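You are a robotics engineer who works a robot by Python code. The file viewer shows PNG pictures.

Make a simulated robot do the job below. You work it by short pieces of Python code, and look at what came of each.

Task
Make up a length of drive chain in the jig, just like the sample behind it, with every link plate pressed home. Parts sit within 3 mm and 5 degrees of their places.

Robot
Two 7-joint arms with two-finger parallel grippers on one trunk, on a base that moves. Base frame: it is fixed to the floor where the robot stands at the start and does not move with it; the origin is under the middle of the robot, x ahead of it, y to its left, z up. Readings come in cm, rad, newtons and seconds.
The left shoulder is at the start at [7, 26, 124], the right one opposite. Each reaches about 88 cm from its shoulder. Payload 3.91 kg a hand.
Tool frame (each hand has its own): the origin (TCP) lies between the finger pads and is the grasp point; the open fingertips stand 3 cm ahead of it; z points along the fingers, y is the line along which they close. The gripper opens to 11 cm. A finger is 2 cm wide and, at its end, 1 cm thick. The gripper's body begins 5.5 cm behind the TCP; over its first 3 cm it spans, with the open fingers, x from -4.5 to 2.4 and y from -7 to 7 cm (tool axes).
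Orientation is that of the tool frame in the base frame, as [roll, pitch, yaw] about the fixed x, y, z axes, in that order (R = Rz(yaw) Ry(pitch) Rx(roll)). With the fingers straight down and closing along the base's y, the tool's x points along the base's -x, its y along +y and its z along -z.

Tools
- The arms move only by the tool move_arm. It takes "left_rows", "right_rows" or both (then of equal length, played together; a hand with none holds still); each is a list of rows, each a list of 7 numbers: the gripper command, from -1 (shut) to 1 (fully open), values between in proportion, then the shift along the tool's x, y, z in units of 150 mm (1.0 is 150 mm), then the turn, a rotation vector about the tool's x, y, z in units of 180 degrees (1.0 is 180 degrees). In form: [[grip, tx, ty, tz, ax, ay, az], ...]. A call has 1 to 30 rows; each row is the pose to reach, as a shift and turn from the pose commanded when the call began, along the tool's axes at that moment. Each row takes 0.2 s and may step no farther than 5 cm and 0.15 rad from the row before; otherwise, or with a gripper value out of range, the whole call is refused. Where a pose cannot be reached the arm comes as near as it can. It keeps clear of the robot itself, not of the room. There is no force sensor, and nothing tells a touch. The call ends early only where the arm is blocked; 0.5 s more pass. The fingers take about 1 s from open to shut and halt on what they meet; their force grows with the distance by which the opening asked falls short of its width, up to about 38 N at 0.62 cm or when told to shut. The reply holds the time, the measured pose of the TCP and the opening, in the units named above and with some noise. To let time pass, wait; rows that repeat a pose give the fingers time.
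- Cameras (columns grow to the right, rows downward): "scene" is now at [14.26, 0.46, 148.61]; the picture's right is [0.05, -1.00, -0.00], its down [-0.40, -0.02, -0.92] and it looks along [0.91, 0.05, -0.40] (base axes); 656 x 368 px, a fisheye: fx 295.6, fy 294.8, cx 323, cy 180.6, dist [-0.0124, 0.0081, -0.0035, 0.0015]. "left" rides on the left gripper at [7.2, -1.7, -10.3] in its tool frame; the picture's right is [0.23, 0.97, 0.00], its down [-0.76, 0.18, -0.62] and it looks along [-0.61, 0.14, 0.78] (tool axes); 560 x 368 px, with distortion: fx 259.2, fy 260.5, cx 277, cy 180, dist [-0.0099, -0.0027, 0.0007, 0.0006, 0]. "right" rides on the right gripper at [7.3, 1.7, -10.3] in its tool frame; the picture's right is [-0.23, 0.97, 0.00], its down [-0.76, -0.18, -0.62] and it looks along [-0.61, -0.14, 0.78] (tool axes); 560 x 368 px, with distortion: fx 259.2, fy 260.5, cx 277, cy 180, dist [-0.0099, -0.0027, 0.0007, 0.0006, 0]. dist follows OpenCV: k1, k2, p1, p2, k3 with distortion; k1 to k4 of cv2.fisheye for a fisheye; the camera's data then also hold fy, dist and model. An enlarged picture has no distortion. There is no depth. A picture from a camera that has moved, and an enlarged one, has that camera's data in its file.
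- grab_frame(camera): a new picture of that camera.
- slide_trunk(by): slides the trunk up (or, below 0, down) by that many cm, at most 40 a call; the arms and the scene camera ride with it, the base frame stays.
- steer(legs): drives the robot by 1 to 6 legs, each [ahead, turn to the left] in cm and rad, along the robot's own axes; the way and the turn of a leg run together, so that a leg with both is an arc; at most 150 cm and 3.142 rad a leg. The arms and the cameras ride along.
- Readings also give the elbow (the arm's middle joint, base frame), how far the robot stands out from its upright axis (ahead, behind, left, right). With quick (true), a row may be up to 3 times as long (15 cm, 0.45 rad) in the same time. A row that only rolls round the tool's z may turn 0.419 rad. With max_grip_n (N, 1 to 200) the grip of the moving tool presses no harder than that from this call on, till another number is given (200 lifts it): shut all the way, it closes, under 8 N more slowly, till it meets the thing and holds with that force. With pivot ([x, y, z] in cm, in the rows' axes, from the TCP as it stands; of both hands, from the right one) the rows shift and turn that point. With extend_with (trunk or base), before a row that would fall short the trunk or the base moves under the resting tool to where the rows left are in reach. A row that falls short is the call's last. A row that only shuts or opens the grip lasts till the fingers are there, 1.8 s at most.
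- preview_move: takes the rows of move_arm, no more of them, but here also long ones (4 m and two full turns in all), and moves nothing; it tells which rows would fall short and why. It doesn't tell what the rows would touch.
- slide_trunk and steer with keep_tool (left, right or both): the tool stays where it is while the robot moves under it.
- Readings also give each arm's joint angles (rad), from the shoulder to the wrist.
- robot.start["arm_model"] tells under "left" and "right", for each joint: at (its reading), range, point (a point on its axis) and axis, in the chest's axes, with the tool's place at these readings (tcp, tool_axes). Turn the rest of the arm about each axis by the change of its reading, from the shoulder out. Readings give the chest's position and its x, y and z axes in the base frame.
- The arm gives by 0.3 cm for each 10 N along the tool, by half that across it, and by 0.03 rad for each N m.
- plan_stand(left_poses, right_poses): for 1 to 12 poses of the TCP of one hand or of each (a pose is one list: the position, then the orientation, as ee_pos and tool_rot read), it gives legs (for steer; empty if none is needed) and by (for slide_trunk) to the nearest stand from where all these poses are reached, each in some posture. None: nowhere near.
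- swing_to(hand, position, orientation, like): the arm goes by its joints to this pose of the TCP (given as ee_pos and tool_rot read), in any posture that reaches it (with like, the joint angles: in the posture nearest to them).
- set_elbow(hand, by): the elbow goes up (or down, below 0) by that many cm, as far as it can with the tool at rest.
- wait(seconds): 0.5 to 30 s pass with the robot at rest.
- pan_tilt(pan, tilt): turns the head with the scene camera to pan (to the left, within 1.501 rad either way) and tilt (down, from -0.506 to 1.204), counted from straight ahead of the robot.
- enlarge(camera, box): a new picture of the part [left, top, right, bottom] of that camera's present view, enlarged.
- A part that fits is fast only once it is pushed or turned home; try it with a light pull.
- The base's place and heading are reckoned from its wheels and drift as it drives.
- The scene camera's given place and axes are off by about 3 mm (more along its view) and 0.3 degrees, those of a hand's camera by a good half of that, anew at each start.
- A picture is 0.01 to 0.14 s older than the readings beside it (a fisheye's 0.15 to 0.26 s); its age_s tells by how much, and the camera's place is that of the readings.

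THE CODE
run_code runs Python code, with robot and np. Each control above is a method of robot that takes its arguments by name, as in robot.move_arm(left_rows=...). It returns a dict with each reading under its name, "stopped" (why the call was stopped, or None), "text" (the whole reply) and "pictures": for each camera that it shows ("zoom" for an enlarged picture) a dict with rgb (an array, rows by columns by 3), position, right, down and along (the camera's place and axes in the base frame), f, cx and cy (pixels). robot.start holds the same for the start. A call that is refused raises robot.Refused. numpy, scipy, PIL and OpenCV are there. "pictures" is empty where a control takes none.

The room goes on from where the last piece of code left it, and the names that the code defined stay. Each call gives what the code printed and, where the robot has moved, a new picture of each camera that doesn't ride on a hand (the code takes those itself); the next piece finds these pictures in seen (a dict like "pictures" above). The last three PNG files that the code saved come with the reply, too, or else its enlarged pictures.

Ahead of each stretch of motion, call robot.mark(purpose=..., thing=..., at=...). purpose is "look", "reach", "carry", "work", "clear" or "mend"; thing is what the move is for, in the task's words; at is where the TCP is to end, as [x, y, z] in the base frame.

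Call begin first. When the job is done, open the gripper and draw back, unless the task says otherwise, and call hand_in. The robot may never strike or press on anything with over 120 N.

Request:
begin()

```text
The code runs in /workdir/runs/start0.
t: 0.0
left_ee_pos: [57.42, 12.53, 119.6]
left_tool_rot: [3.141, 0.0, -3.141]
left_grip_width: 11.0
left_joint angles: [2.187, 0.147, -1.976, 1.309, -1.459, 0.663, 2.642]
left_elbow: [38.7, 28.6, 145.09]
right_ee_pos: [35.42, -15.57, 119.22]
right_tool_rot: [-3.14, -0.002, 3.139]
right_grip_width: 11.0
right_joint angles: [2.175, 0.468, -1.431, 2.339, -1.459, 0.668, -2.763]
right_elbow: [35.5, -40.36, 144.11]
trunk travel left (down, up): [-75.0, 19.0]
robot x, y, heading: [-0.15, -0.19, -0.001]
stands out: [62.7, 28.4, 36.6, 47.1]
chest position: [0.09, -0.09, 123.96]
chest axes: [[1.0, 0.0, -0.0002], [0.0, 1.0, 0.0], [0.0002, 0.0, 1.0]]
head pan, tilt: [0.051, 0.414]
at 0 s; pictures: scene
```

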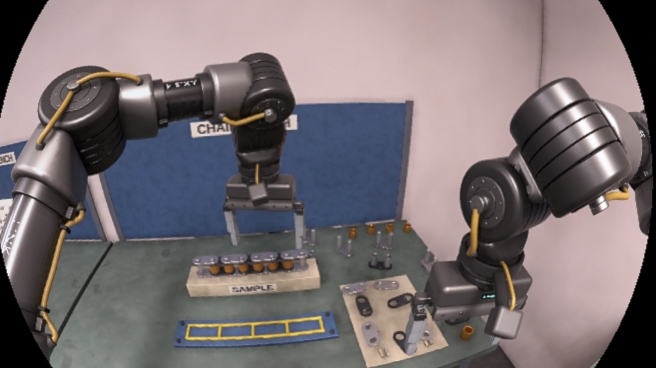

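```python
import json
from PIL import Image
print({k:(v if k not in('pictures','arm_model') else None) for k,v in robot.start.items()})
print(robot.start['arm_model'])
p=robot.start['pictures']['scene']; print({k:v for k,v in p.items() if k!='rgb'})
def save(p,n): Image.fromarray(p['rgb']).save(n)
L=robot.grab_frame(camera='left')['pictures']; R=robot.grab_frame(camera='right')['pictures']
print(L.keys())
save(L['left'],'l0.png'); save(R['right'],'r0.png')
z=robot.enlarge(camera='scene',box=[170,200,500,368])['pictures']['zoom']; save(z,'z0.png')
print({k:v for k,v in z.items() if k!='rgb'}, z['rgb'].shape)
print({k:v for k,v in L['left'].items() if k!='rgb'})
```

```text
{'stopped': None, 'text': 't: 0.0\nleft_ee_pos: [57.42, 12.53, 119.6]\nleft_tool_rot: [3.141, 0.0, -3.141]\nleft_grip_width: 11.0\nleft_joint angles: [2.187, 0.147, -1.976, 1.309, -1.459, 0.663, 2.642]\nleft_elbow: [38.7, 28.6, 145.09]\nright_ee_pos: [35.42, -15.57, 119.22]\nright_tool_rot: [-3.14, -0.002, 3.139]\nright_grip_width: 11.0\nright_joint angles: [2.175, 0.468, -1.431, 2.339, -1.459, 0.668, -2.763]\nright_elbow: [35.5, -40.36, 144.11]\ntrunk travel left (down, up): [-75.0, 19.0]\nrobot x, y, heading: [-0.15, -0.19, -0.001]\nstands out: [62.7, 28.4, 36.6, 47.1]\nchest position: [0.09, -0.09, 123.96]\nchest axes: [[1.0, 0.0, -0.0002], [0.0, 1.0, 0.0], [0.0002, 0.0, 1.0]]\nhead pan, tilt: [0.051, 0.414]', 't': 0.0, 'left_ee_pos': [57.42, 12.53, 119.6], 'left_tool_rot': [3.141, 0.0, -3.141], 'left_grip_width': 11.0, 'left_joint angles': [2.187, 0.147, -1.976, 1.309, -1.459, 0.663, 2.642], 'left_elbow': [38.7, 28.6, 145.09], 'right_ee_pos': [35.42, -15.57, 119.22], 'right_tool_rot': [-3.14, -0.002, 3.139], 'right_grip_width': 11.0, 'right_joint angles': [2.175, 0.468, -1.431, 2.339, -1.459, 0.668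, -2.763], 'right_elbow': [35.5, -40.36, 144.11], 'trunk travel left (down, up)': [-75.0, 19.0], 'robot x, y, heading': [-0.15, -0.19, -0.001], 'stands out': [62.7, 28.4, 36.6, 47.1], 'chest position': [0.09, -0.09, 123.96], 'chest axes': [[1.0, 0.0, -0.0002], [0.0, 1.0, 0.0], [0.0002, 0.0, 1.0]], 'head pan, tilt': [0.051, 0.414], 'pictures': None, 'arm_model': None}
{'left': {'at': [2.18655, 0.14713, -1.97571, 1.30847, -1.45997, 0.66235, 2.64243], 'range': [[-1.15192, 2.96706], [-0.40143, 2.56563], [-2.56563, 2.56563], [0.03491, 2.51327], [-1.46608, 1.46608], [-2.00713, 2.00713], [-3.00197, 3.00197]], 'point': [[6.98, 18.78, 0.01], [6.98, 26.02, 0.01], [16.14, 27.69, 6.5], [38.58, 28.75, 20.88], [53.15, 10.42, 20.77], [57.34, 12.71, 14.65], [57.34, 12.71, 9.15]], 'axis': [[0.0, -1.0, 0.0], [-0.5778, 0.0, 0.8162], [-0.8074, -0.1466, -0.5715], [0.4839, 0.3896, -0.7836], [-0.6922, -0.3774, -0.6151], [-0.4786, 0.878, -0.0002], [-0.0002, 0.0001, 1.0]], 'slides': [False, False, False, False, False, False, False], 'tcp': [57.34, 12.7, -4.35], 'tool_axes': [[-1.0, 0.0001, -0.0002], [0.0001, 1.0, -0.0001], [0.0002, -0.0001, -1.0]]}, 'right': {'at': [2.17468, 0.46775, -1.43082, 2.33839, -1.45997, 0.66898, -2.76251], 'range': [[-1.15192, 2.96706], [-0.40143, 2.56563], [-2.56563, 2.56563], [0.03491, 2.51327], [-1.46608, 1.46608], [-2.00713, 2.00713], [-3.00197, 3.00197]], 'point': [[6.98, -18.77, 0.01], [6.98, -26.01, 0.01], [15.32, -31.13, 5.76], [35.67, -40.33, 20.33], [30.9, -17.41, 20.24], [35.38, -15.63, 14.16], [35.38, -15.63, 8.66]], 'axis': [[0.0, -1.0, 0.0], [0.5679, 0.0, -0.8231], [0.7347, -0.4509, 0.5069], [-0.6142, -0.1245, 0.7793], [0.7288, 0.2893, 0.6206], [-0.3689, 0.9295, -0.0002], [0.0006, 0.0, -1.0]], 'slides': [False, False, False, False, False, False, False], 'tcp':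 [35.39, -15.63, -4.84], 'tool_axes': [[-1.0, 0.0013, -0.0006], [0.0013, 1.0, 0.0], [0.0006, 0.0, -1.0]]}}
{'position': array([ 14.26,   0.46, 148.61]), 'right': array([ 5.020e-02, -9.987e-01, -1.000e-04]), 'down': array([-0.4015, -0.0201, -0.9157]), 'along': array([ 0.9145,  0.046 , -0.402 ]), 'f': 295.6, 'cx': 323.0, 'cy': 180.6, 'fy': 294.8, 'dist': array([-0.0124,  0.0081, -0.0035,  0.0015]), 'model': 'fisheye', 'age_s': 0.234}
dict_keys(['left'])
{'position': array([ 14.26,   0.46, 148.61]), 'right': array([ 5.020e-02, -9.987e-01, -1.000e-04]), 'down': array([-0.4015, -0.0201, -0.9157]), 'along': array([ 0.9145,  0.046 , -0.402 ]), 'f': 434.8, 'cx': 296.5, 'cy': 122.7, 'age_s': 0.234} (656, 656, 3)
{'position': array([ 50.09,  10.88, 129.9 ]), 'right': array([-2.275e-01,  9.738e-01,  4.000e-04]), 'down': array([0.7622, 0.1778, 0.6225]), 'along': array([ 0.606 ,  0.1419, -0.7827]), 'f': 259.2, 'cx': 277.0, 'cy': 180.0, 'fy': 260.5, 'dist': array([-0.0099, -0.0027,  0.0007,  0.0006,  0.    ]), 'model': 'radial', 'age_s': 0.053}
at 0 s; pictures: l0.png, r0.png, z0.png
```

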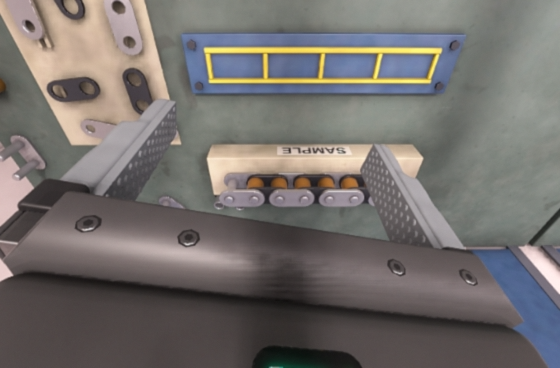

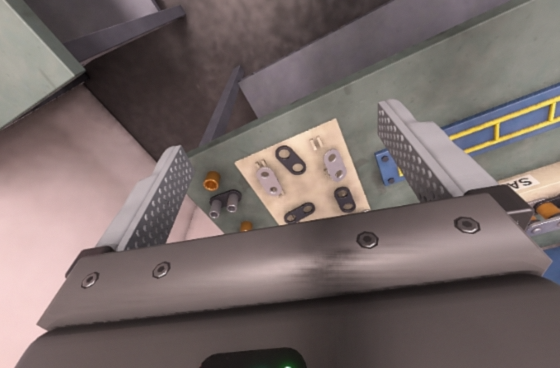

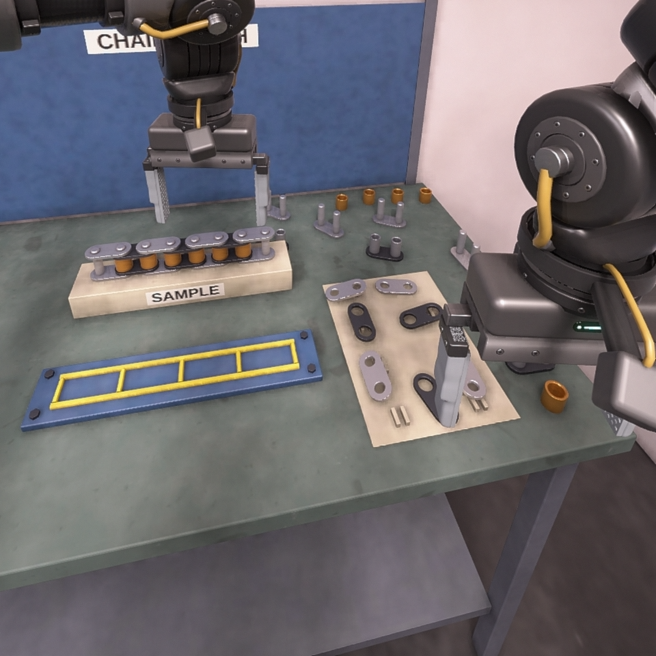

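```python
def zoom(cam,box,n):
    z=robot.enlarge(camera=cam,box=box)['pictures']['zoom']; save(z,n); return z
Z={}
Z['s1']=zoom('scene',[180,225,330,310],'z1.png')
Z['s2']=zoom('scene',[300,210,440,300],'z2.png')
Z['l1']=zoom('left',[195,130,430,230],'z3.png')
for k in Z: print(k,{a:b for a,b in Z[k].items() if a!='rgb'},Z[k]['rgb'].shape)
```

```text
s1 {'position': array([ 14.26,   0.46, 148.61]), 'right': array([ 5.020e-02, -9.987e-01, -1.000e-04]), 'down': array([-0.4015, -0.0201, -0.9157]), 'along': array([ 0.9145,  0.046 , -0.402 ]), 'f': 1102.4, 'cx': 627.8, 'cy': -40.8, 'age_s': 0.234} (656, 656, 3)
s2 {'position': array([ 14.26,   0.46, 148.61]), 'right': array([ 5.020e-02, -9.987e-01, -1.000e-04]), 'down': array([-0.4015, -0.0201, -0.9157]), 'along': array([ 0.9145,  0.046 , -0.402 ]), 'f': 1240.1, 'cx': 102.3, 'cy': -17.3, 'age_s': 0.234} (656, 656, 3)
l1 {'position': array([ 50.09,  10.88, 129.9 ]), 'right': array([-2.275e-01,  9.738e-01,  4.000e-04]), 'down': array([0.7622, 0.1778, 0.6225]), 'along': array([ 0.606 ,  0.1419, -0.7827]), 'f': 615.7, 'cx': 195.3, 'cy': 184.6, 'age_s': 0.053} (369, 560, 3)
at 0 s; pictures: z1.png, z2.png, z3.png
```

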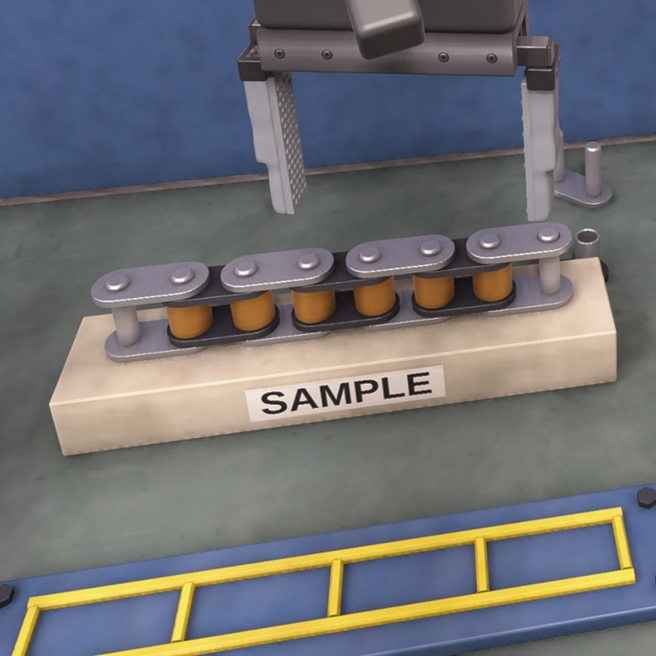

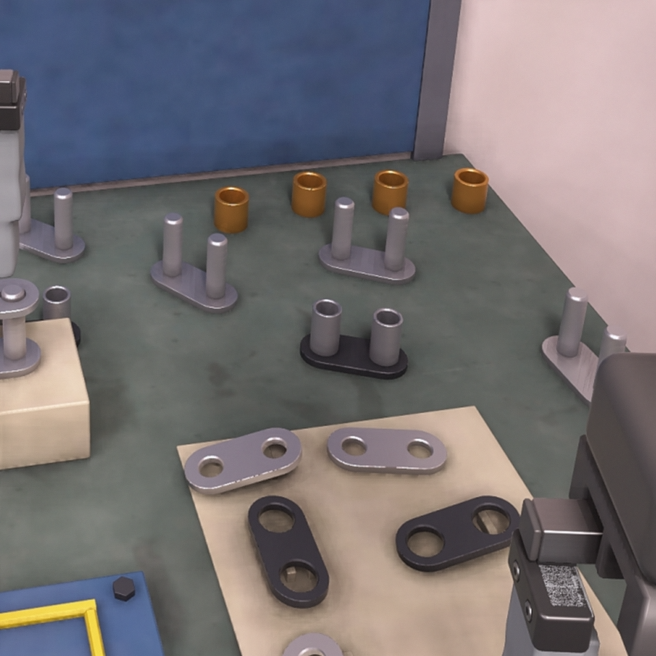

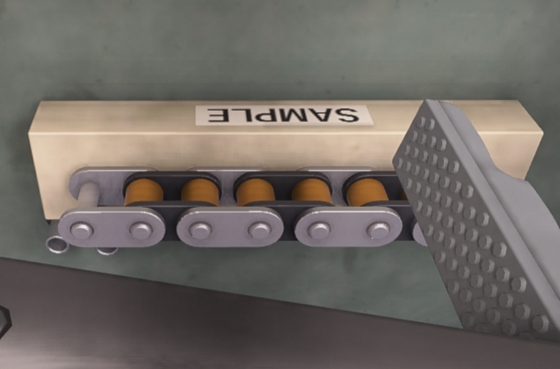

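```python
Z['s3']=zoom('scene',[340,270,450,368],'z1.png')
Z['r1']=zoom('right',[190,110,370,250],'z2.png')
Z['l2']=zoom('left',[0,0,190,190],'z3.png')
```

```text
at 0 s; pictures: z1.png, z2.png, z3.png
```

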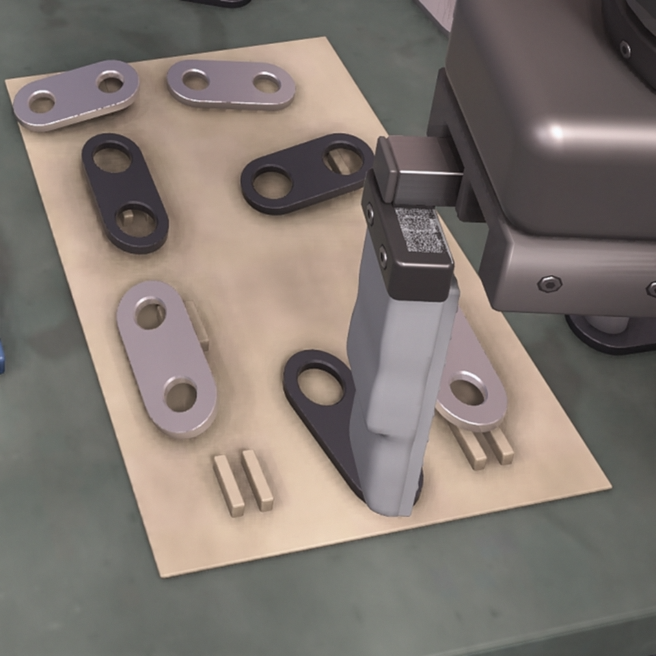

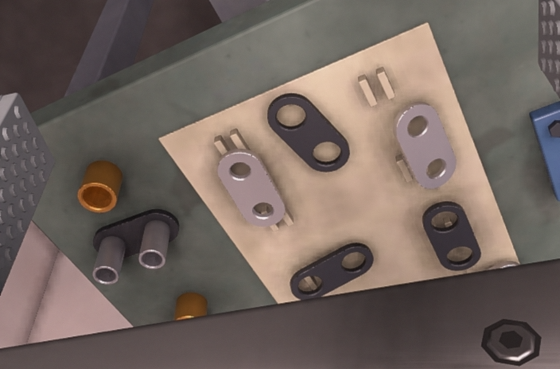

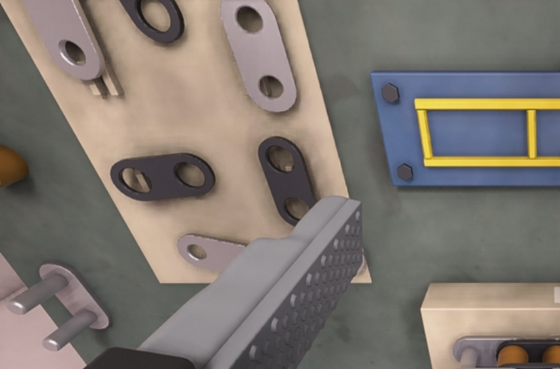

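```python
import cv2
from scipy.optimize import least_squares
from scipy.spatial.transform import Rotation as Rot
from PIL import ImageDraw
def axes(p): return np.array([p['right'],p['down'],p['along']],float)
def ortho(p):
    A=axes(p); U,S,Vt=np.linalg.svd(A); return U@Vt
def proj(p,P):
    P=np.asarray(P,float); c=(P-np.asarray(p['position']))@ortho(p).T
    x=c[...,0]/c[...,2]; y=c[...,1]/c[...,2]
    fx=p['f']; fy=p.get('fy',fx); m=p.get('model')
    if m=='fisheye':
        r=np.hypot(c[...,0],c[...,1]); th=np.arctan2(r,c[...,2]); k=p['dist']
        td=th*(1+k[0]*th**2+k[1]*th**4+k[2]*th**6+k[3]*th**8)
        x=c[...,0]/np.maximum(r,1e-9)*td; y=c[...,1]/np.maximum(r,1e-9)*td
    elif m=='radial':
        k1,k2,p1,p2,k3=p['dist']; r2=x*x+y*y; d=1+k1*r2+k2*r2**2+k3*r2**3
        x,y=x*d+2*p1*x*y+p2*(r2+2*x*x), y*d+p1*(r2+2*y*y)+2*p2*x*y
    return np.stack([fx*x+p['cx'],fy*y+p['cy']],-1)
def ray(p,u,v):
    fx=p['f']; fy=p.get('fy',fx); m=p.get('model')
    K=np.array([[fx,0,p['cx']],[0,fy,p['cy']],[0,0,1.]])
    pt=np.array([[[u,v]]],float)
    if m=='fisheye': x,y=cv2.fisheye.undistortPoints(pt,K,np.array(p['dist'],float))[0,0]
    elif m=='radial': x,y=cv2.undistortPoints(pt,K,np.array(p['dist'],float))[0,0]
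    else: x,y=(u-p['cx'])/fx,(v-p['cy'])/fy
    d=np.array([x,y,1.])@ortho(p); return d/np.linalg.norm(d)
def onz(p,u,v,z):
    d=ray(p,u,v); o=np.asarray(p['position'],float); return o+d*(z-o[2])/d[2]
def tri(*obs):
    A=np.zeros((3,3)); b=np.zeros(3)
    for p,u,v in obs:
        d=ray(p,u,v); M=np.eye(3)-np.outer(d,d); A+=M; b+=M@np.asarray(p['position'])
    X=np.linalg.solve(A,b)
    err=[np.linalg.norm(np.cross(X-p['position'],ray(p,u,v))) for p,u,v in obs]
    return X,np.round(err,2)
Z['j1']=zoom('scene',[165,295,265,360],'z1.png')
Z['j2']=zoom('scene',[255,295,350,355],'z2.png')
Z['j3']=zoom('left',[170,10,480,130],'z3.png')
```

```text
at 0 s; pictures: z1.png, z2.png, z3.png
```

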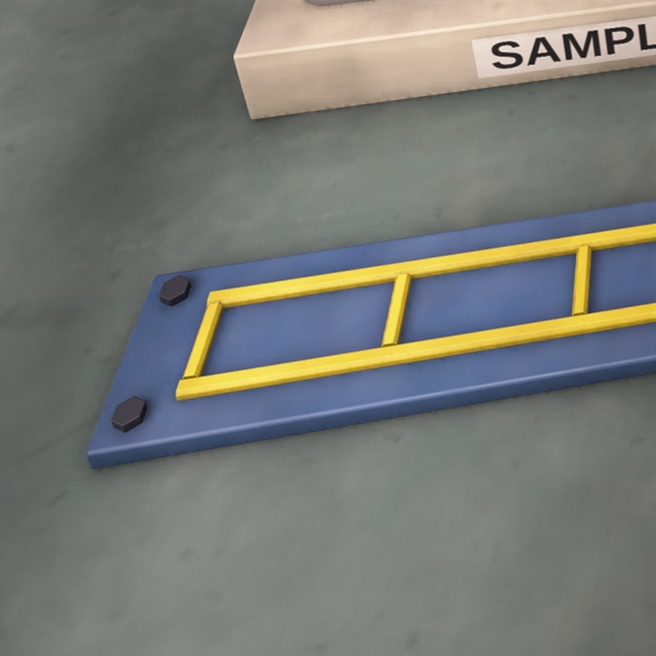

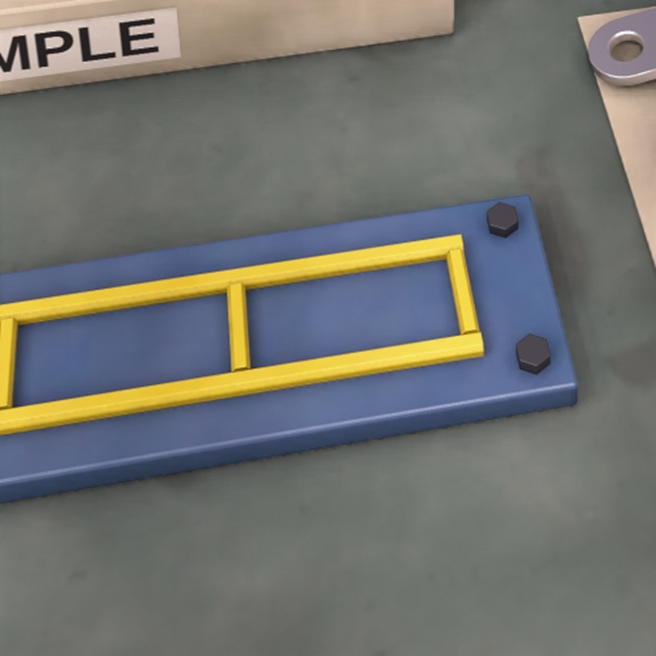

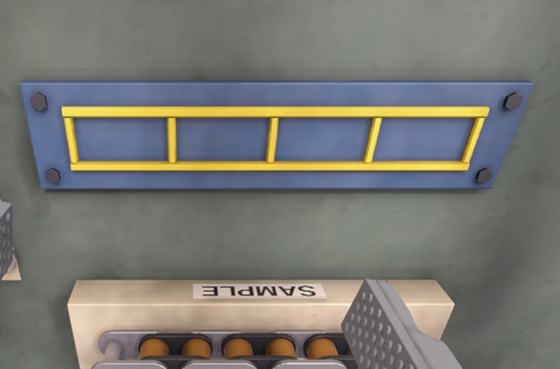

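```python
print('near-left bolt',tri((Z['j1'],128,411),(Z['j3'],513,102)))
print('far-left',tri((Z['j1'],175,288),(Z['j3'],484,176)))
print('near-right',tri((Z['j2'],533,351),(Z['j3'],39,102)))
print('far-right',tri((Z['j2'],502,217),(Z['j3'],53,177)))
# sample pin tops
s=[(548,233),(490,239),(430,244),(370,251),(308,258),(246,265)]
l=[(81,232),(141,232),(200,232),(260,231),(319,231),(378,231)]
for a,b in zip(s,l): print(tri((Z['s1'],*a),(Z['l1'],*b)))
print('mat corner', tri((Z['s3'],326,38),(Z['l2'],160,283)), tri((Z['s3'],5,80),(Z['l2'],372,282)))
print('mat near', tri((Z['s3'],162,577),(Z['r1'],430,22)), tri((Z['s3'],612,487),(Z['r1'],159,138)))
```

```text
near-left bolt (array([52.11247739, 39.45055994, 86.30122562]), array([0.07, 0.07]))
far-left (array([58.2291371 , 40.89407397, 86.16907449]), array([0.02, 0.02]))
near-right (array([61.15183128,  0.2936133 , 86.43308067]), array([0.19, 0.19]))
far-right (array([67.37134811,  1.69438793, 86.22523341]), array([0.21, 0.21]))
(array([82.97617612,  9.87416346, 95.48916781]), array([0.23, 0.23]))
(array([82.41155532, 14.31638043, 95.09499701]), array([0.16, 0.16]))
(array([81.22471603, 18.68533863, 95.32977933]), array([0.15, 0.15]))
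(array([80.18074548, 23.07993781, 95.28132658]), array([0.08, 0.08]))
(array([79.29996712, 27.54429439, 95.1363366 ]), array([0.07, 0.07]))
(array([78.22702188, 31.88258307, 95.18925242]), array([0.03, 0.03]))
mat corner (array([ 85.01204201, -22.92752353,  85.12822456]), array([0.34, 0.34])) (array([80.21423835, -1.51883619, 84.86672353]), array([0.21, 0.21]))
mat near (array([50.66112463, -8.04545745, 85.45348116]), array([0.08, 0.08])) (array([ 56.54004015, -29.96165503,  83.97761524]), array([0.09, 0.09]))
at 0 s; pictures: none, as the robot has not moved
```

```python
def topview(p,z,x0,x1,y0,y1,s=10,grid=True,th=0.0,org=(0,0)):
    # rows: x from x1 (top) to x0; columns: y from y1 (left) to y0
    xs=x1-(np.arange(int((x1-x0)*s))+.5)/s; ys=y1-(np.arange(int((y1-y0)*s))+.5)/s
    X,Y=np.meshgrid(xs,ys,indexing='ij')
    c,sn=np.cos(th),np.sin(th)
    P=np.stack([org[0]+c*X-sn*Y,org[1]+sn*X+c*Y,np.full_like(X,z)],-1)
    uv=proj(p,P).astype(np.float32)
    dep=(P-p['position'])@ortho(p)[2]
    uv[dep<=0]=-10
    im=cv2.remap(p['rgb'],uv[...,0],uv[...,1],cv2.INTER_CUBIC)
    return im
def gridify(im,x0,x1,y0,y1,s,step=10):
    im=Image.fromarray(im); d=ImageDraw.Draw(im)
    for x in np.arange(np.ceil(x0/step)*step,x1,step):
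        d.line([(0,(x1-x)*s),(im.width,(x1-x)*s)],fill=(255,255,255),width=1); d.text((2,(x1-x)*s+1),f'{x:g}',fill=(255,255,0))
    for y in np.arange(np.ceil(y0/step)*step,y1,step):
        d.line([((y1-y)*s,0),((y1-y)*s,im.height)],fill=(255,255,255),width=1); d.text(((y1-y)*s+2,2),f'{y:g}',fill=(255,255,0))
    return im
Z['all']=zoom('scene',[170,200,500,368],'z1.png')
gridify(topview(Z['all'],85,25,135,-60,60,8),25,135,-60,60,8).save('z1.png')
gridify(topview(R['right'],85,25,135,-60,60,8),25,135,-60,60,8).save('z2.png')
gridify(topview(L['left'],85,25,135,-60,60,8),25,135,-60,60,8).save('z3.png')
```

```text
at 0 s; pictures: z1.png, z2.png, z3.png
```

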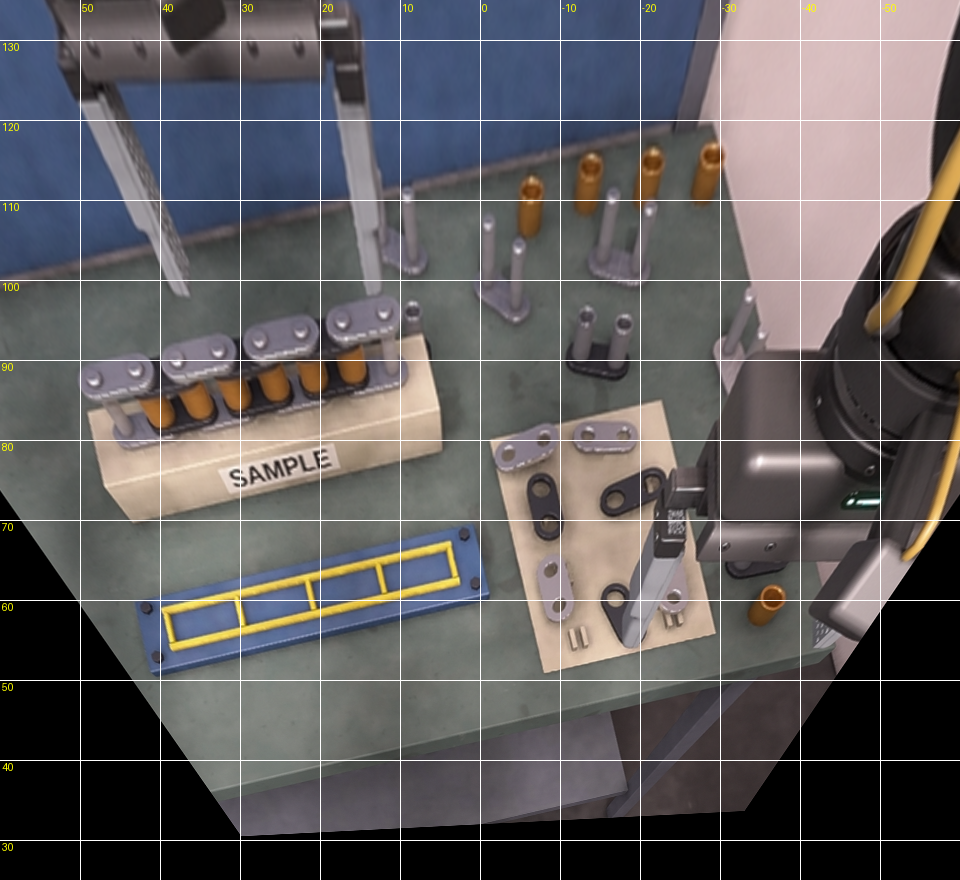

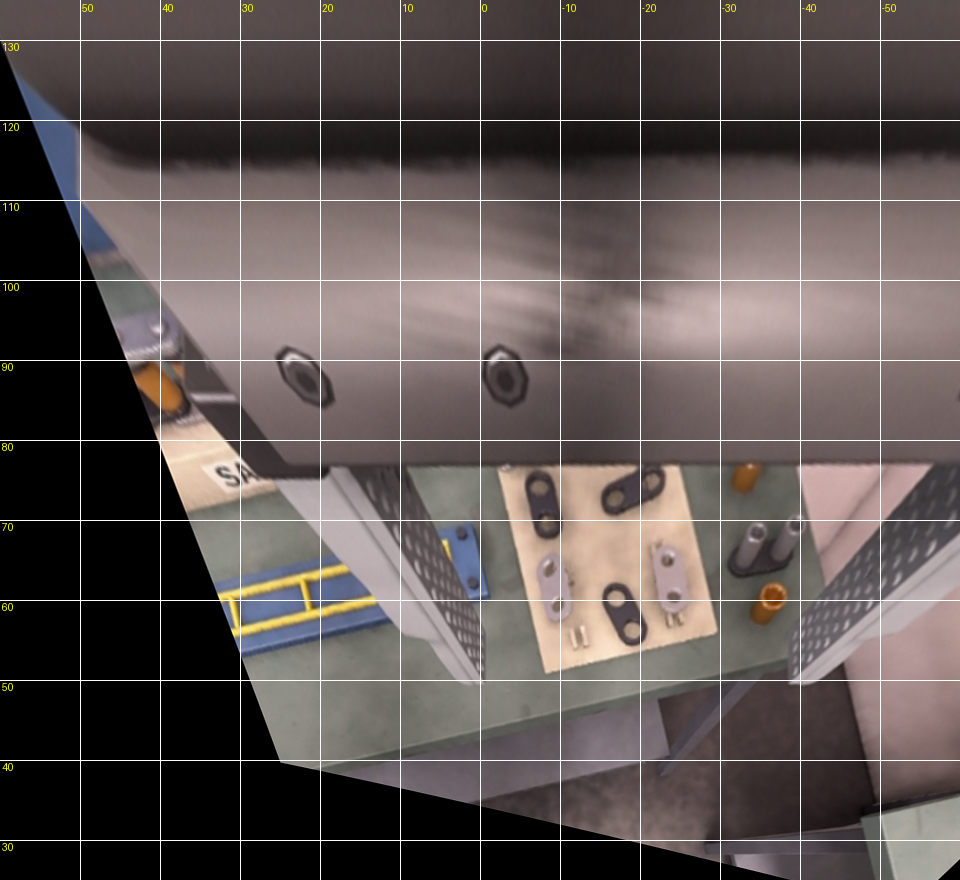

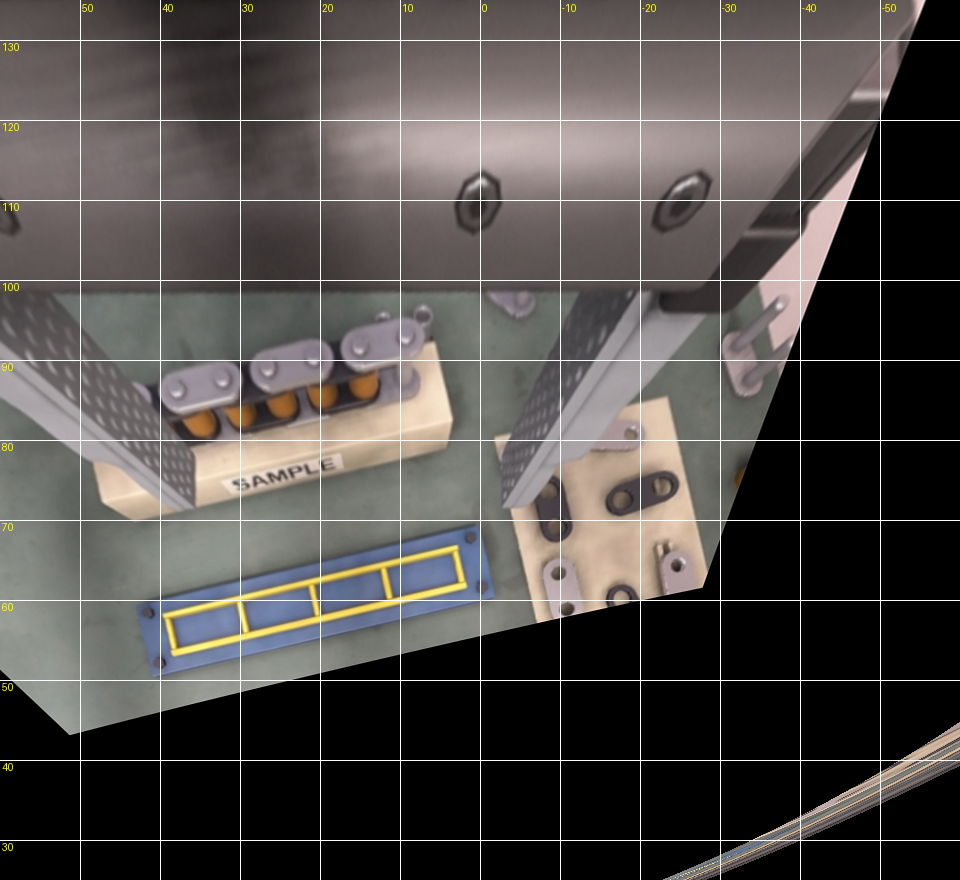

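```python
AM=robot.start['arm_model']
def fk(side,q):
    m=AM[side]; Rm=np.eye(3); t=np.zeros(3); pts=[]
    for i in range(7):
        a=np.array(m['axis'][i]); a=a/np.linalg.norm(a); p=np.array(m['point'][i])
        pts.append(Rm@p+t)
        Ri=Rot.from_rotvec(a*(q[i]-m['at'][i])).as_matrix()
        t=Rm@(p-Ri@p)+t; Rm=Rm@Ri
    return Rm@np.array(m['tcp'])+t, Rm@np.array(m['tool_axes']).T, np.array(pts)
for s in('left','right'):
    P,Rm,pts=fk(s,np.zeros(7)); print(s,P.round(1)); print(pts.round(1)); print(Rm.round(2))
TH=np.radians(13.0)
def T2W(u,v,z=0): return np.array([u*np.cos(TH)-v*np.sin(TH),u*np.sin(TH)+v*np.cos(TH),z])
def W2T(P): return np.array([P[0]*np.cos(TH)+P[1]*np.sin(TH),-P[0]*np.sin(TH)+P[1]*np.cos(TH),P[2] if len(P)>2 else 0])
for P in ([110,-13,89],[103,9.5,89],[111.5,-28,89]):
    for pit in (0,0.5):
        Rm=Rot.from_euler('z',TH)*Rot.from_euler('y',-pit)*Rot.from_euler('xyz',[np.pi,0,np.pi])
        try:
            r=robot.plan_stand(right_poses=[P+list(Rm.as_euler('xyz'))]); print(P,pit,r if r is None else r.get('text'))
        except Exception as e: print(P,pit,e)
```

```text
left [  7.   26.  -87.8]
[[  7.   18.8   0. ]
 [  7.   26.    0. ]
 [  7.   26.  -11.3]
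 [ 10.1  26.  -37.8]
 [  7.   26.  -61. ]
 [  7.   26.  -68.8]
 [  7.   26.  -74.3]]
[[-1. -0.  0.]
 [-0.  1.  0.]
 [-0.  0. -1.]]
right [  7.  -26.  -87.8]
[[  7.  -18.8   0. ]
 [  7.  -26.    0. ]
 [  7.  -26.  -11.3]
 [ 10.1 -26.  -37.8]
 [  7.  -26.  -61. ]
 [  7.  -26.  -68.8]
 [  7.  -26.  -74.3]]
[[-1. -0.  0.]
 [-0.  1. -0.]
 [-0. -0. -1.]]
[110, -13, 89] 0 legs: [[0.0, -0.785], [31.82, 0.0], [0.0, 1.833]]
by: -10.0
[110, -13, 89] 0.5 legs: [[0.0, -0.785], [31.82, 0.0], [0.0, 1.833]]
by: -10.0
[103, 9.5, 89] 0 legs: [[0.0, 0.785], [21.21, 0.0], [0.0, 0.262]]
by: -10.0
[103, 9.5, 89] 0.5 legs: [[0.0, 0.464], [16.77, 0.0], [0.0, 0.583]]
by: -10.0
[111.5, -28, 89] 0 legs: [[0.0, -0.785], [31.82, 0.0], [0.0, 1.833]]
by: -10.0
[111.5, -28, 89] 0.5 legs: [[0.0, -0.785], [31.82, 0.0], [0.0, 1.833]]
by: -10.0
at 0 s; pictures: scene
```

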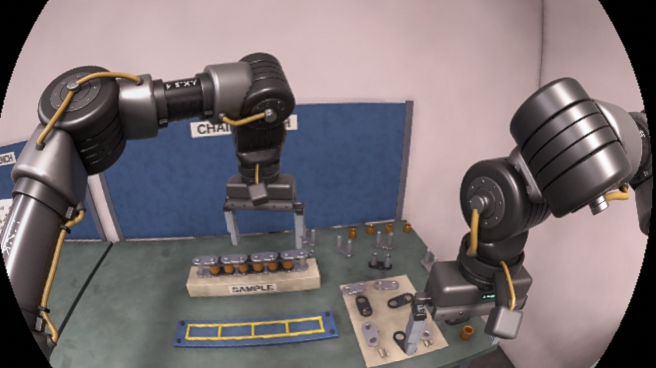

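```python
robot.mark(purpose='look',thing='bench and room for the base',at=[35.4,-15.6,119.2])
r=robot.pan_tilt(pan=0.0,tilt=1.1); print(r['text']); print(r['pictures'].keys())
```

```text
t: 1.5
left_ee_pos: [57.42, 12.53, 119.6]
left_tool_rot: [3.141, 0.0, -3.141]
left_grip_width: 11.0
left_joint angles: [2.187, 0.147, -1.976, 1.309, -1.459, 0.663, 2.642]
left_elbow: [38.7, 28.6, 145.09]
right_ee_pos: [35.42, -15.57, 119.22]
right_tool_rot: [-3.14, -0.002, 3.139]
right_grip_width: 11.0
right_joint angles: [2.175, 0.468, -1.431, 2.339, -1.459, 0.668, -2.763]
right_elbow: [35.5, -40.36, 144.11]
trunk travel left (down, up): [-75.0, 19.0]
robot x, y, heading: [-0.15, -0.19, -0.001]
stands out: [62.7, 28.4, 36.6, 47.1]
chest position: [0.09, -0.09, 123.96]
chest axes: [[1.0, 0.0, -0.0002], [0.0, 1.0, 0.0], [0.0002, 0.0, 1.0]]
head pan, tilt: [0.002, 1.1]
dict_keys([])
at 1 s; pictures: scene
```

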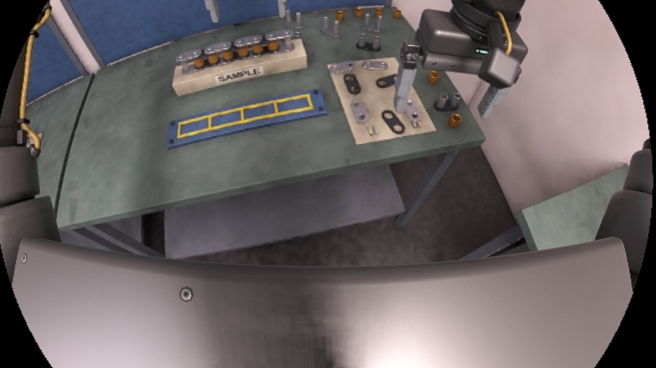

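```python
S1=seen['scene']; print({k:v for k,v in S1.items() if k!='rgb'})
Z['a']=zoom('scene',[330,100,560,270],'z1.png')
Z['b']=zoom('scene',[40,130,260,270],'z2.png')
Z['c']=zoom('right',[0,0,330,190],'z3.png')
```

```text
{'position': array([ 11.34,   0.  , 143.06]), 'right': array([ 0.0016, -1.    ,  0.    ]), 'down': array([-0.8909, -0.0014, -0.4542]), 'along': array([ 4.542e-01,  8.000e-04, -8.909e-01]), 'f': 295.6, 'cx': 323.0, 'cy': 180.6, 'fy': 294.8, 'dist': array([-0.0124,  0.0081, -0.0035,  0.0015]), 'model': 'fisheye', 'age_s': 0.225}
at 1 s; pictures: z1.png, z2.png, z3.png
```

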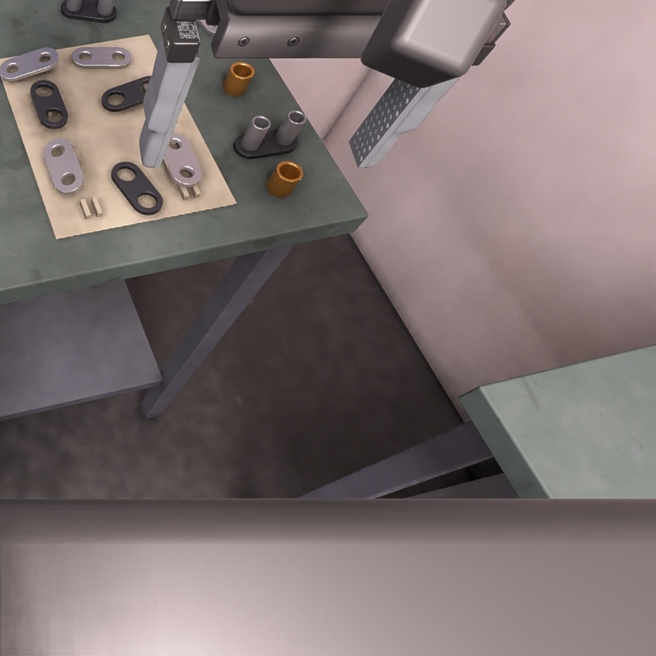

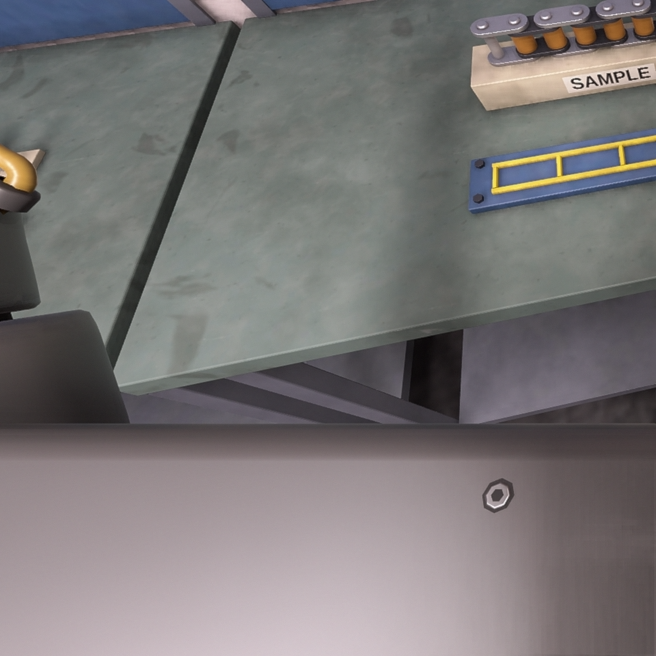

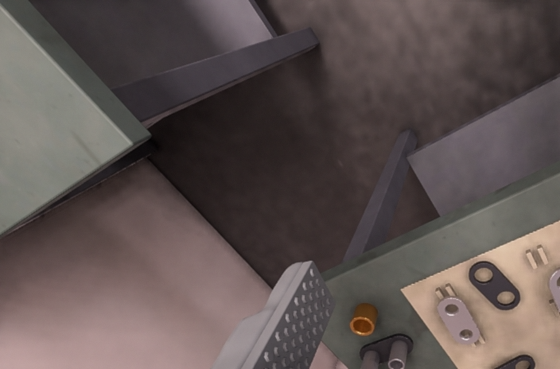

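```python
np.set_printoptions(precision=2,suppress=True,linewidth=150)
def pt(n,*o):
    X,e=tri(*o); print(n,X,'T',W2T(X),e); return X
pt('shelf corner',(Z['a'],161,381),(Z['c'],408,156))
pt('leg foot',(Z['a'],150,420),(Z['c'],409,129))
pt('side table corner',(Z['a'],479,387),(Z['c'],150,137))
print('table corner',W2T(onz(Z['a'],367,215,85)), 'left', W2T(onz(Z['b'],119,390,85)))
print('wall',W2T(onz(Z['a'],352,237,0)),W2T(onz(Z['a'],465,420,0)))
print('leg',W2T(onz(Z['a'],150,420,0)))
print('side table edge',W2T(onz(Z['a'],550,497,85)),W2T(onz(Z['a'],655,345,85)))
```

```text
shelf corner [ 59.7  -38.46  16.11] T [ 49.51 -50.9   16.11] [0.07 0.07]
leg foot [ 58.13 -40.83  -6.29] T [ 47.45 -52.86  -6.29] [0.53 0.53]
side table corner [ 32.83 -48.47  85.12] T [ 21.08 -54.61  85.12] [0.6 0.6]
table corner [ 42.59 -55.02  85.  ] left [41.74 67.11 85.  ]
wall [  82.85 -124.02    0.  ] [  28.6  -124.77    0.  ]
leg [ 45.5  -51.03  -0.  ]
side table edge [  9.87 -55.62  85.  ] [ 20.95 -75.85  85.  ]
at 1 s; pictures: none, as the robot has not moved
```

```python
def Rtool(yaw,tilt=0.0):
    # yaw: direction (base frame) in which the hand camera looks; tilt: fingers lean that way
    return (Rot.from_euler('z',yaw)*Rot.from_euler('y',-tilt)*Rot.from_euler('xyz',[np.pi,0,np.pi])).as_matrix()
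def pose(P,Rm): return [float(a) for a in P]+[float(a) for a in Rot.from_matrix(Rm).as_euler('xyz')]
for tl in (0,0.3,0.5):
    poses=[pose(T2W(102.3,-52.4,90),Rtool(TH-0.3,tl)),pose(T2W(104.3,-37.4,90),Rtool(TH,tl)),pose(T2W(102.5,-13.9,91),Rtool(TH,tl)),
       pose(T2W(62.8,20,91),Rtool(TH+np.pi/2,0)),pose(T2W(62.8,-7,91),Rtool(TH+np.pi/2,0)),pose(T2W(49,-47,90),Rtool(TH,0)),pose(T2W(55,-24,88),Rtool(TH,0))]
    r=robot.plan_stand(right_poses=poses); print(tl, r if r is None else r.get('text'))
for P in ([130,0,90],[150,0,90],[115,10,90]):
    try:
        r=robot.plan_stand(right_poses=[pose(P,Rtool(TH,0))]); print(P, r if r is None else r.get('text'))
    except Exception as e: print(P,e)
```

```text
0 legs: None
by: None
0.3 legs: [[0.0, -0.785], [31.82, 0.0], [0.0, 2.356]]
by: 10.0
0.5 legs: [[0.0, -0.785], [31.82, 0.0], [0.0, 2.356]]
by: 10.0
[130, 0, 90] legs: None
by: None
[150, 0, 90] legs: None
by: None
[115, 10, 90] legs: None
by: None
at 1 s; pictures: scene
```

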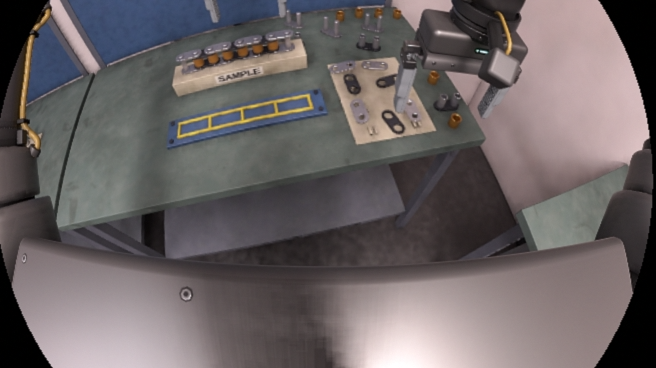

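```python
def stand(**k):
    r=robot.plan_stand(**k)
    if r is None or r.get('legs') is None: return None
    x=y=h=0
    for a,t in r['legs']:
        if abs(t)<1e-6: x+=a*np.cos(h); y+=a*np.sin(h)
        else: h+=t
    return (round(x,1),round(y,1),'T',W2T([x,y])[:2].round(1).tolist(),'h',round(np.degrees(h)),'rel',round(np.degrees(h-TH)),r['by'])
for P in ([-130,0,90],[-150,0,90]): print(P,stand(right_poses=[pose(P,Rtool(np.pi,0))]))
for v in (-50,-35,-15,10):
  for u in (85,92,98,103,108,113):
    print(u,v,stand(right_poses=[pose(T2W(u,v,90),Rtool(TH,0))]))
```

```text
[-130, 0, 90] (np.float64(-90.0), np.float64(29.9), 'T', [-81.0, 49.4], 'h', 0, 'rel', -13, 0.0)
[-150, 0, 90] (np.float64(-90.0), np.float64(22.4), 'T', [-82.7, 42.1], 'h', -30, 'rel', -43, 0.0)
85 -50 (np.float64(22.5), np.float64(-22.5), 'T', [16.9, -27.0], 'h', 30, 'rel', 17, -10.0)
92 -50 (np.float64(22.5), np.float64(-22.5), 'T', [16.9, -27.0], 'h', 60, 'rel', 47, 0.0)
98 -50 (np.float64(22.5), np.float64(-22.5), 'T', [16.9, -27.0], 'h', 60, 'rel', 47, -10.0)
103 -50 (np.float64(82.5), np.float64(-67.5), 'T', [65.2, -84.4], 'h', 60, 'rel', 47, 0.0)
108 -50 (np.float64(82.5), np.float64(-67.5), 'T', [65.2, -84.4], 'h', 60, 'rel', 47, 0.0)
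113 -50 (np.float64(82.5), np.float64(-67.5), 'T', [65.2, -84.4], 'h', 60, 'rel', 47, 0.0)
85 -35 (np.float64(15.0), np.float64(0.0), 'T', [14.6, -3.4], 'h', 30, 'rel', 17, -10.0)
92 -35 (np.float64(22.5), np.float64(-22.5), 'T', [16.9, -27.0], 'h', 60, 'rel', 47, 0.0)
98 -35 (np.float64(22.5), np.float64(-22.5), 'T', [16.9, -27.0], 'h', 90, 'rel', 77, -10.0)
103 -35 (np.float64(22.5), np.float64(-22.5), 'T', [16.9, -27.0], 'h', 90, 'rel', 77, -10.0)
108 -35 None
113 -35 (np.float64(82.5), np.float64(-67.5), 'T', [65.2, -84.4], 'h', 90, 'rel', 77, 0.0)
85 -15 (np.float64(15.0), np.float64(15.0), 'T', [18.0, 11.2], 'h', 30, 'rel', 17, 0.0)
92 -15 (np.float64(15.0), np.float64(7.5), 'T', [16.3, 3.9], 'h', 60, 'rel', 47, 0.0)
98 -15 (np.float64(15.0), np.float64(7.5), 'T', [16.3, 3.9], 'h', 60, 'rel', 47, -10.0)
103 -15 (np.float64(15.0), np.float64(7.5), 'T', [16.3, 3.9], 'h', 60, 'rel', 47, -10.0)
108 -15 None
113 -15 None
85 10 (np.float64(7.5), np.float64(7.5), 'T', [9.0, 5.6], 'h', 60, 'rel', 47, -10.0)
92 10 (np.float64(15.0), np.float64(15.0), 'T', [18.0, 11.2], 'h', 60, 'rel', 47, 0.0)
98 10 (np.float64(15.0), np.float64(15.0), 'T', [18.0, 11.2], 'h', 90, 'rel', 77, 0.0)
103 10 (np.float64(15.0), np.float64(15.0), 'T', [18.0, 11.2], 'h', 90, 'rel', 77, -10.0)
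108 10 (np.float64(15.0), np.float64(15.0), 'T', [18.0, 11.2], 'h', 90, 'rel', 77, -10.0)
113 10 None
at 1 s; pictures: scene
```

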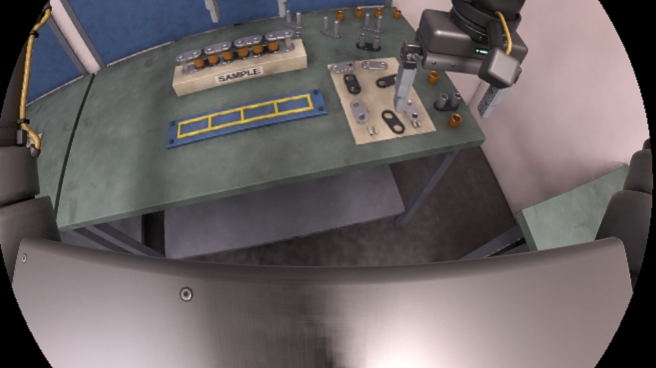

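```python
Z['p1']=zoom('scene',[280,0,410,70],'z1.png')
Z['p2']=zoom('scene',[325,50,470,150],'z2.png')
Z['p3']=zoom('scene',[165,20,330,150],'z3.png')
rng=np.array(AM['right']['range'])
def ik(Pc,Rc,q0,side='right',w=0.02,qref=None):
    qref=q0 if qref is None else qref
    def f(q):
        P,Rm,_=fk(side,q)
        return np.r_[(P-Pc),20*Rot.from_matrix(Rm@Rc.T).as_rotvec(),w*(q-qref),0.02*((q-rng.mean(1))/(np.ptp(rng,axis=1)/2))**6*10]
    r=least_squares(f,np.clip(q0,rng[:,0]+1e-3,rng[:,1]-1e-3),bounds=(rng[:,0],rng[:,1]),max_nfev=60)
    P,Rm,pts=fk(side,r.x)
    return r.x,np.linalg.norm(r.fun[:6]),pts
q0=np.array(AM['right']['at'])
def test(au,av,phi,zc,targets):
    h=TH+np.radians(phi); Rb=Rot.from_euler('z',h).as_matrix(); o=T2W(au,av,zc)
    for n,(u,v,z,yaw,tl) in targets.items():
        Pc=Rb.T@(T2W(u,v,z)-o); Rc=Rb.T@Rtool(TH+np.radians(yaw),np.radians(tl))
        q,e,pts=ik(Pc,Rc,q0)
        el=W2T(Rb@pts[3]+o)
        print(f'{n:8s} err {e:5.2f} q',q.round(2),'margin',np.min(np.minimum(q-rng[:,0],rng[:,1]-q)).round(2),'elbow',el.round(0))
tg={'pinA':(102.5,-13.9,91,-20,15),'pinB':(94.3,-24.9,91,-45,0),'pinC':(95,-39.9,91,-20,0),'pinD':(79.5,-51.2,91,-70,0),
'rol4':(102.3,-52.4,89,-15,20),'rol2':(104.3,-37.4,89,0,20),'rolN':(49,-47,89,-30,0),'bushN':(55.6,-48.2,89,0,0),
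'jigL0':(62.8,20,92,0,0),'jigR0':(62.8,-7,92,0,0),'jigL90':(62.8,18,92,90,20),'jigR90':(62.8,-5,92,90,20),'plN':(52,-30,88,10,0),'plN2':(58,-23,88,0,0),'plF':(75,-33,88,80,0)}
test(16.5,-22,45,120,tg); print(); test(16.5,-22,55,124,tg)
```

```text
pinA     err  1.85 q [ 1.8   0.57 -2.57  0.96 -0.89  0.33 -3.  ] margin 0.0 elbow [ 76. -26. 125.]
pinB     err  0.00 q [ 1.86  0.96 -2.27  1.25 -1.18  0.3  -2.85] margin 0.15 elbow [ 77. -40. 125.]
pinC     err  7.68 q [ 2.14  1.2  -2.57  1.56 -1.17  0.02 -3.  ] margin 0.0 elbow [ 74. -50. 126.]
pinD     err  0.00 q [ 0.21  1.98 -0.91  1.93 -0.81  0.16 -2.51] margin 0.49 elbow [ 64. -61. 133.]
rol4     err 12.50 q [ 1.95  1.23 -2.57  1.43 -1.1  -0.43 -3.  ] margin 0.0 elbow [ 75. -50. 123.]
rol2     err 12.00 q [ 1.91  1.   -2.57  1.47 -1.   -0.36 -3.  ] margin 0.0 elbow [ 77. -42. 125.]
rolN     err  8.01 q [ 0.58  1.95 -1.64  2.51 -0.68 -0.25 -3.  ] margin 0.0 elbow [ 61. -66. 129.]
bushN    err  7.74 q [ 0.16  1.77 -0.9   2.51 -1.13 -0.26 -3.  ] margin 0.0 elbow [ 67. -61. 125.]
jigL0    err  0.00 q [ 1.78 -0.16 -2.26  0.99 -1.04  0.56 -2.7 ] margin 0.24 elbow [ 60.  -4. 126.]
jigR0    err  0.00 q [ 1.87  0.54 -2.08  2.17 -1.14  0.02 -2.36] margin 0.33 elbow [ 75. -24. 128.]
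jigL90   err 12.45 q [ 2.11 -0.31 -2.57  1.83 -0.58 -0.26 -3.  ] margin 0.0 elbow [ 53.  -4. 136.]
jigR90   err  8.32 q [ 1.75  0.27 -2.11  2.51 -1.47 -0.71 -3.  ] margin 0.0 elbow [ 71. -15. 125.]
plN      err  7.71 q [ 1.82  0.87 -2.57  2.51 -0.84 -0.25 -2.74] margin 0.0 elbow [ 78. -37. 124.]
plN2     err  2.18 q [ 1.95  0.67 -2.57  2.51 -0.83 -0.3  -2.38] margin 0.0 elbow [ 76. -30. 129.]
plF      err 13.97 q [ 1.7   0.63 -2.57  2.51 -1.47 -0.74 -3.  ] margin 0.0 elbow [ 77. -28. 121.]

pinA     err  1.57 q [ 1.81  0.85 -2.57  1.1  -0.89  0.19 -3.  ] margin 0.0 elbow [ 79. -25. 128.]
pinB     err  0.00 q [ 1.81  1.28 -2.19  1.35 -1.2   0.15 -2.89] margin 0.11 elbow [ 79. -41. 125.]
pinC     err  9.28 q [ 2.19  1.47 -2.57  1.59 -1.32 -0.18 -3.  ] margin 0.0 elbow [ 76. -48. 125.]
pinD     err  0.00 q [ 0.35  2.05 -1.47  1.91 -0.45  0.14 -2.55] margin 0.46 elbow [ 68. -55. 138.]
rol4     err 13.68 q [ 1.75  1.39 -2.57  1.31 -0.98 -0.45 -3.  ] margin 0.0 elbow [ 77. -45. 123.]
rol2     err 12.85 q [ 1.83  1.22 -2.57  1.47 -1.02 -0.48 -3.  ] margin 0.0 elbow [ 79. -39. 125.]
rolN     err  6.38 q [ 1.41  2.19 -2.37  2.51 -1.   -0.49 -3.  ] margin 0.0 elbow [ 57. -66. 125.]
bushN    err  7.61 q [ 1.44  1.86 -2.33  2.51 -1.24 -0.57 -3.  ] margin 0.0 elbow [ 67. -60. 123.]
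jigL0    err  0.00 q [ 1.72  0.14 -2.16  1.25 -1.07  0.31 -2.61] margin 0.39 elbow [ 66.  -2. 128.]
jigR0    err  0.00 q [ 1.76  0.77 -2.11  2.29 -1.18 -0.15 -2.3 ] margin 0.22 elbow [ 78. -22. 128.]
jigL90   err 11.55 q [ 1.97 -0.1  -2.57  1.97 -0.77 -0.48 -3.  ] margin 0.0 elbow [ 58.   1. 136.]
jigR90   err  7.23 q [ 1.64  0.43 -2.22  2.51 -1.47 -0.84 -3.  ] margin 0.0 elbow [ 73. -10. 125.]
plN      err  7.23 q [ 1.54  1.25 -2.57  2.51 -0.76 -0.56 -3.  ] margin 0.0 elbow [ 79. -40. 121.]
plN2     err  2.93 q [ 1.76  0.99 -2.57  2.51 -0.88 -0.48 -2.49] margin 0.0 elbow [ 80. -30. 126.]
plF      err 13.56 q [ 1.51  0.88 -2.57  2.51 -1.47 -0.93 -3.  ] margin 0.0 elbow [ 79. -27. 120.]
at 1 s; pictures: z1.png, z2.png, z3.png
```

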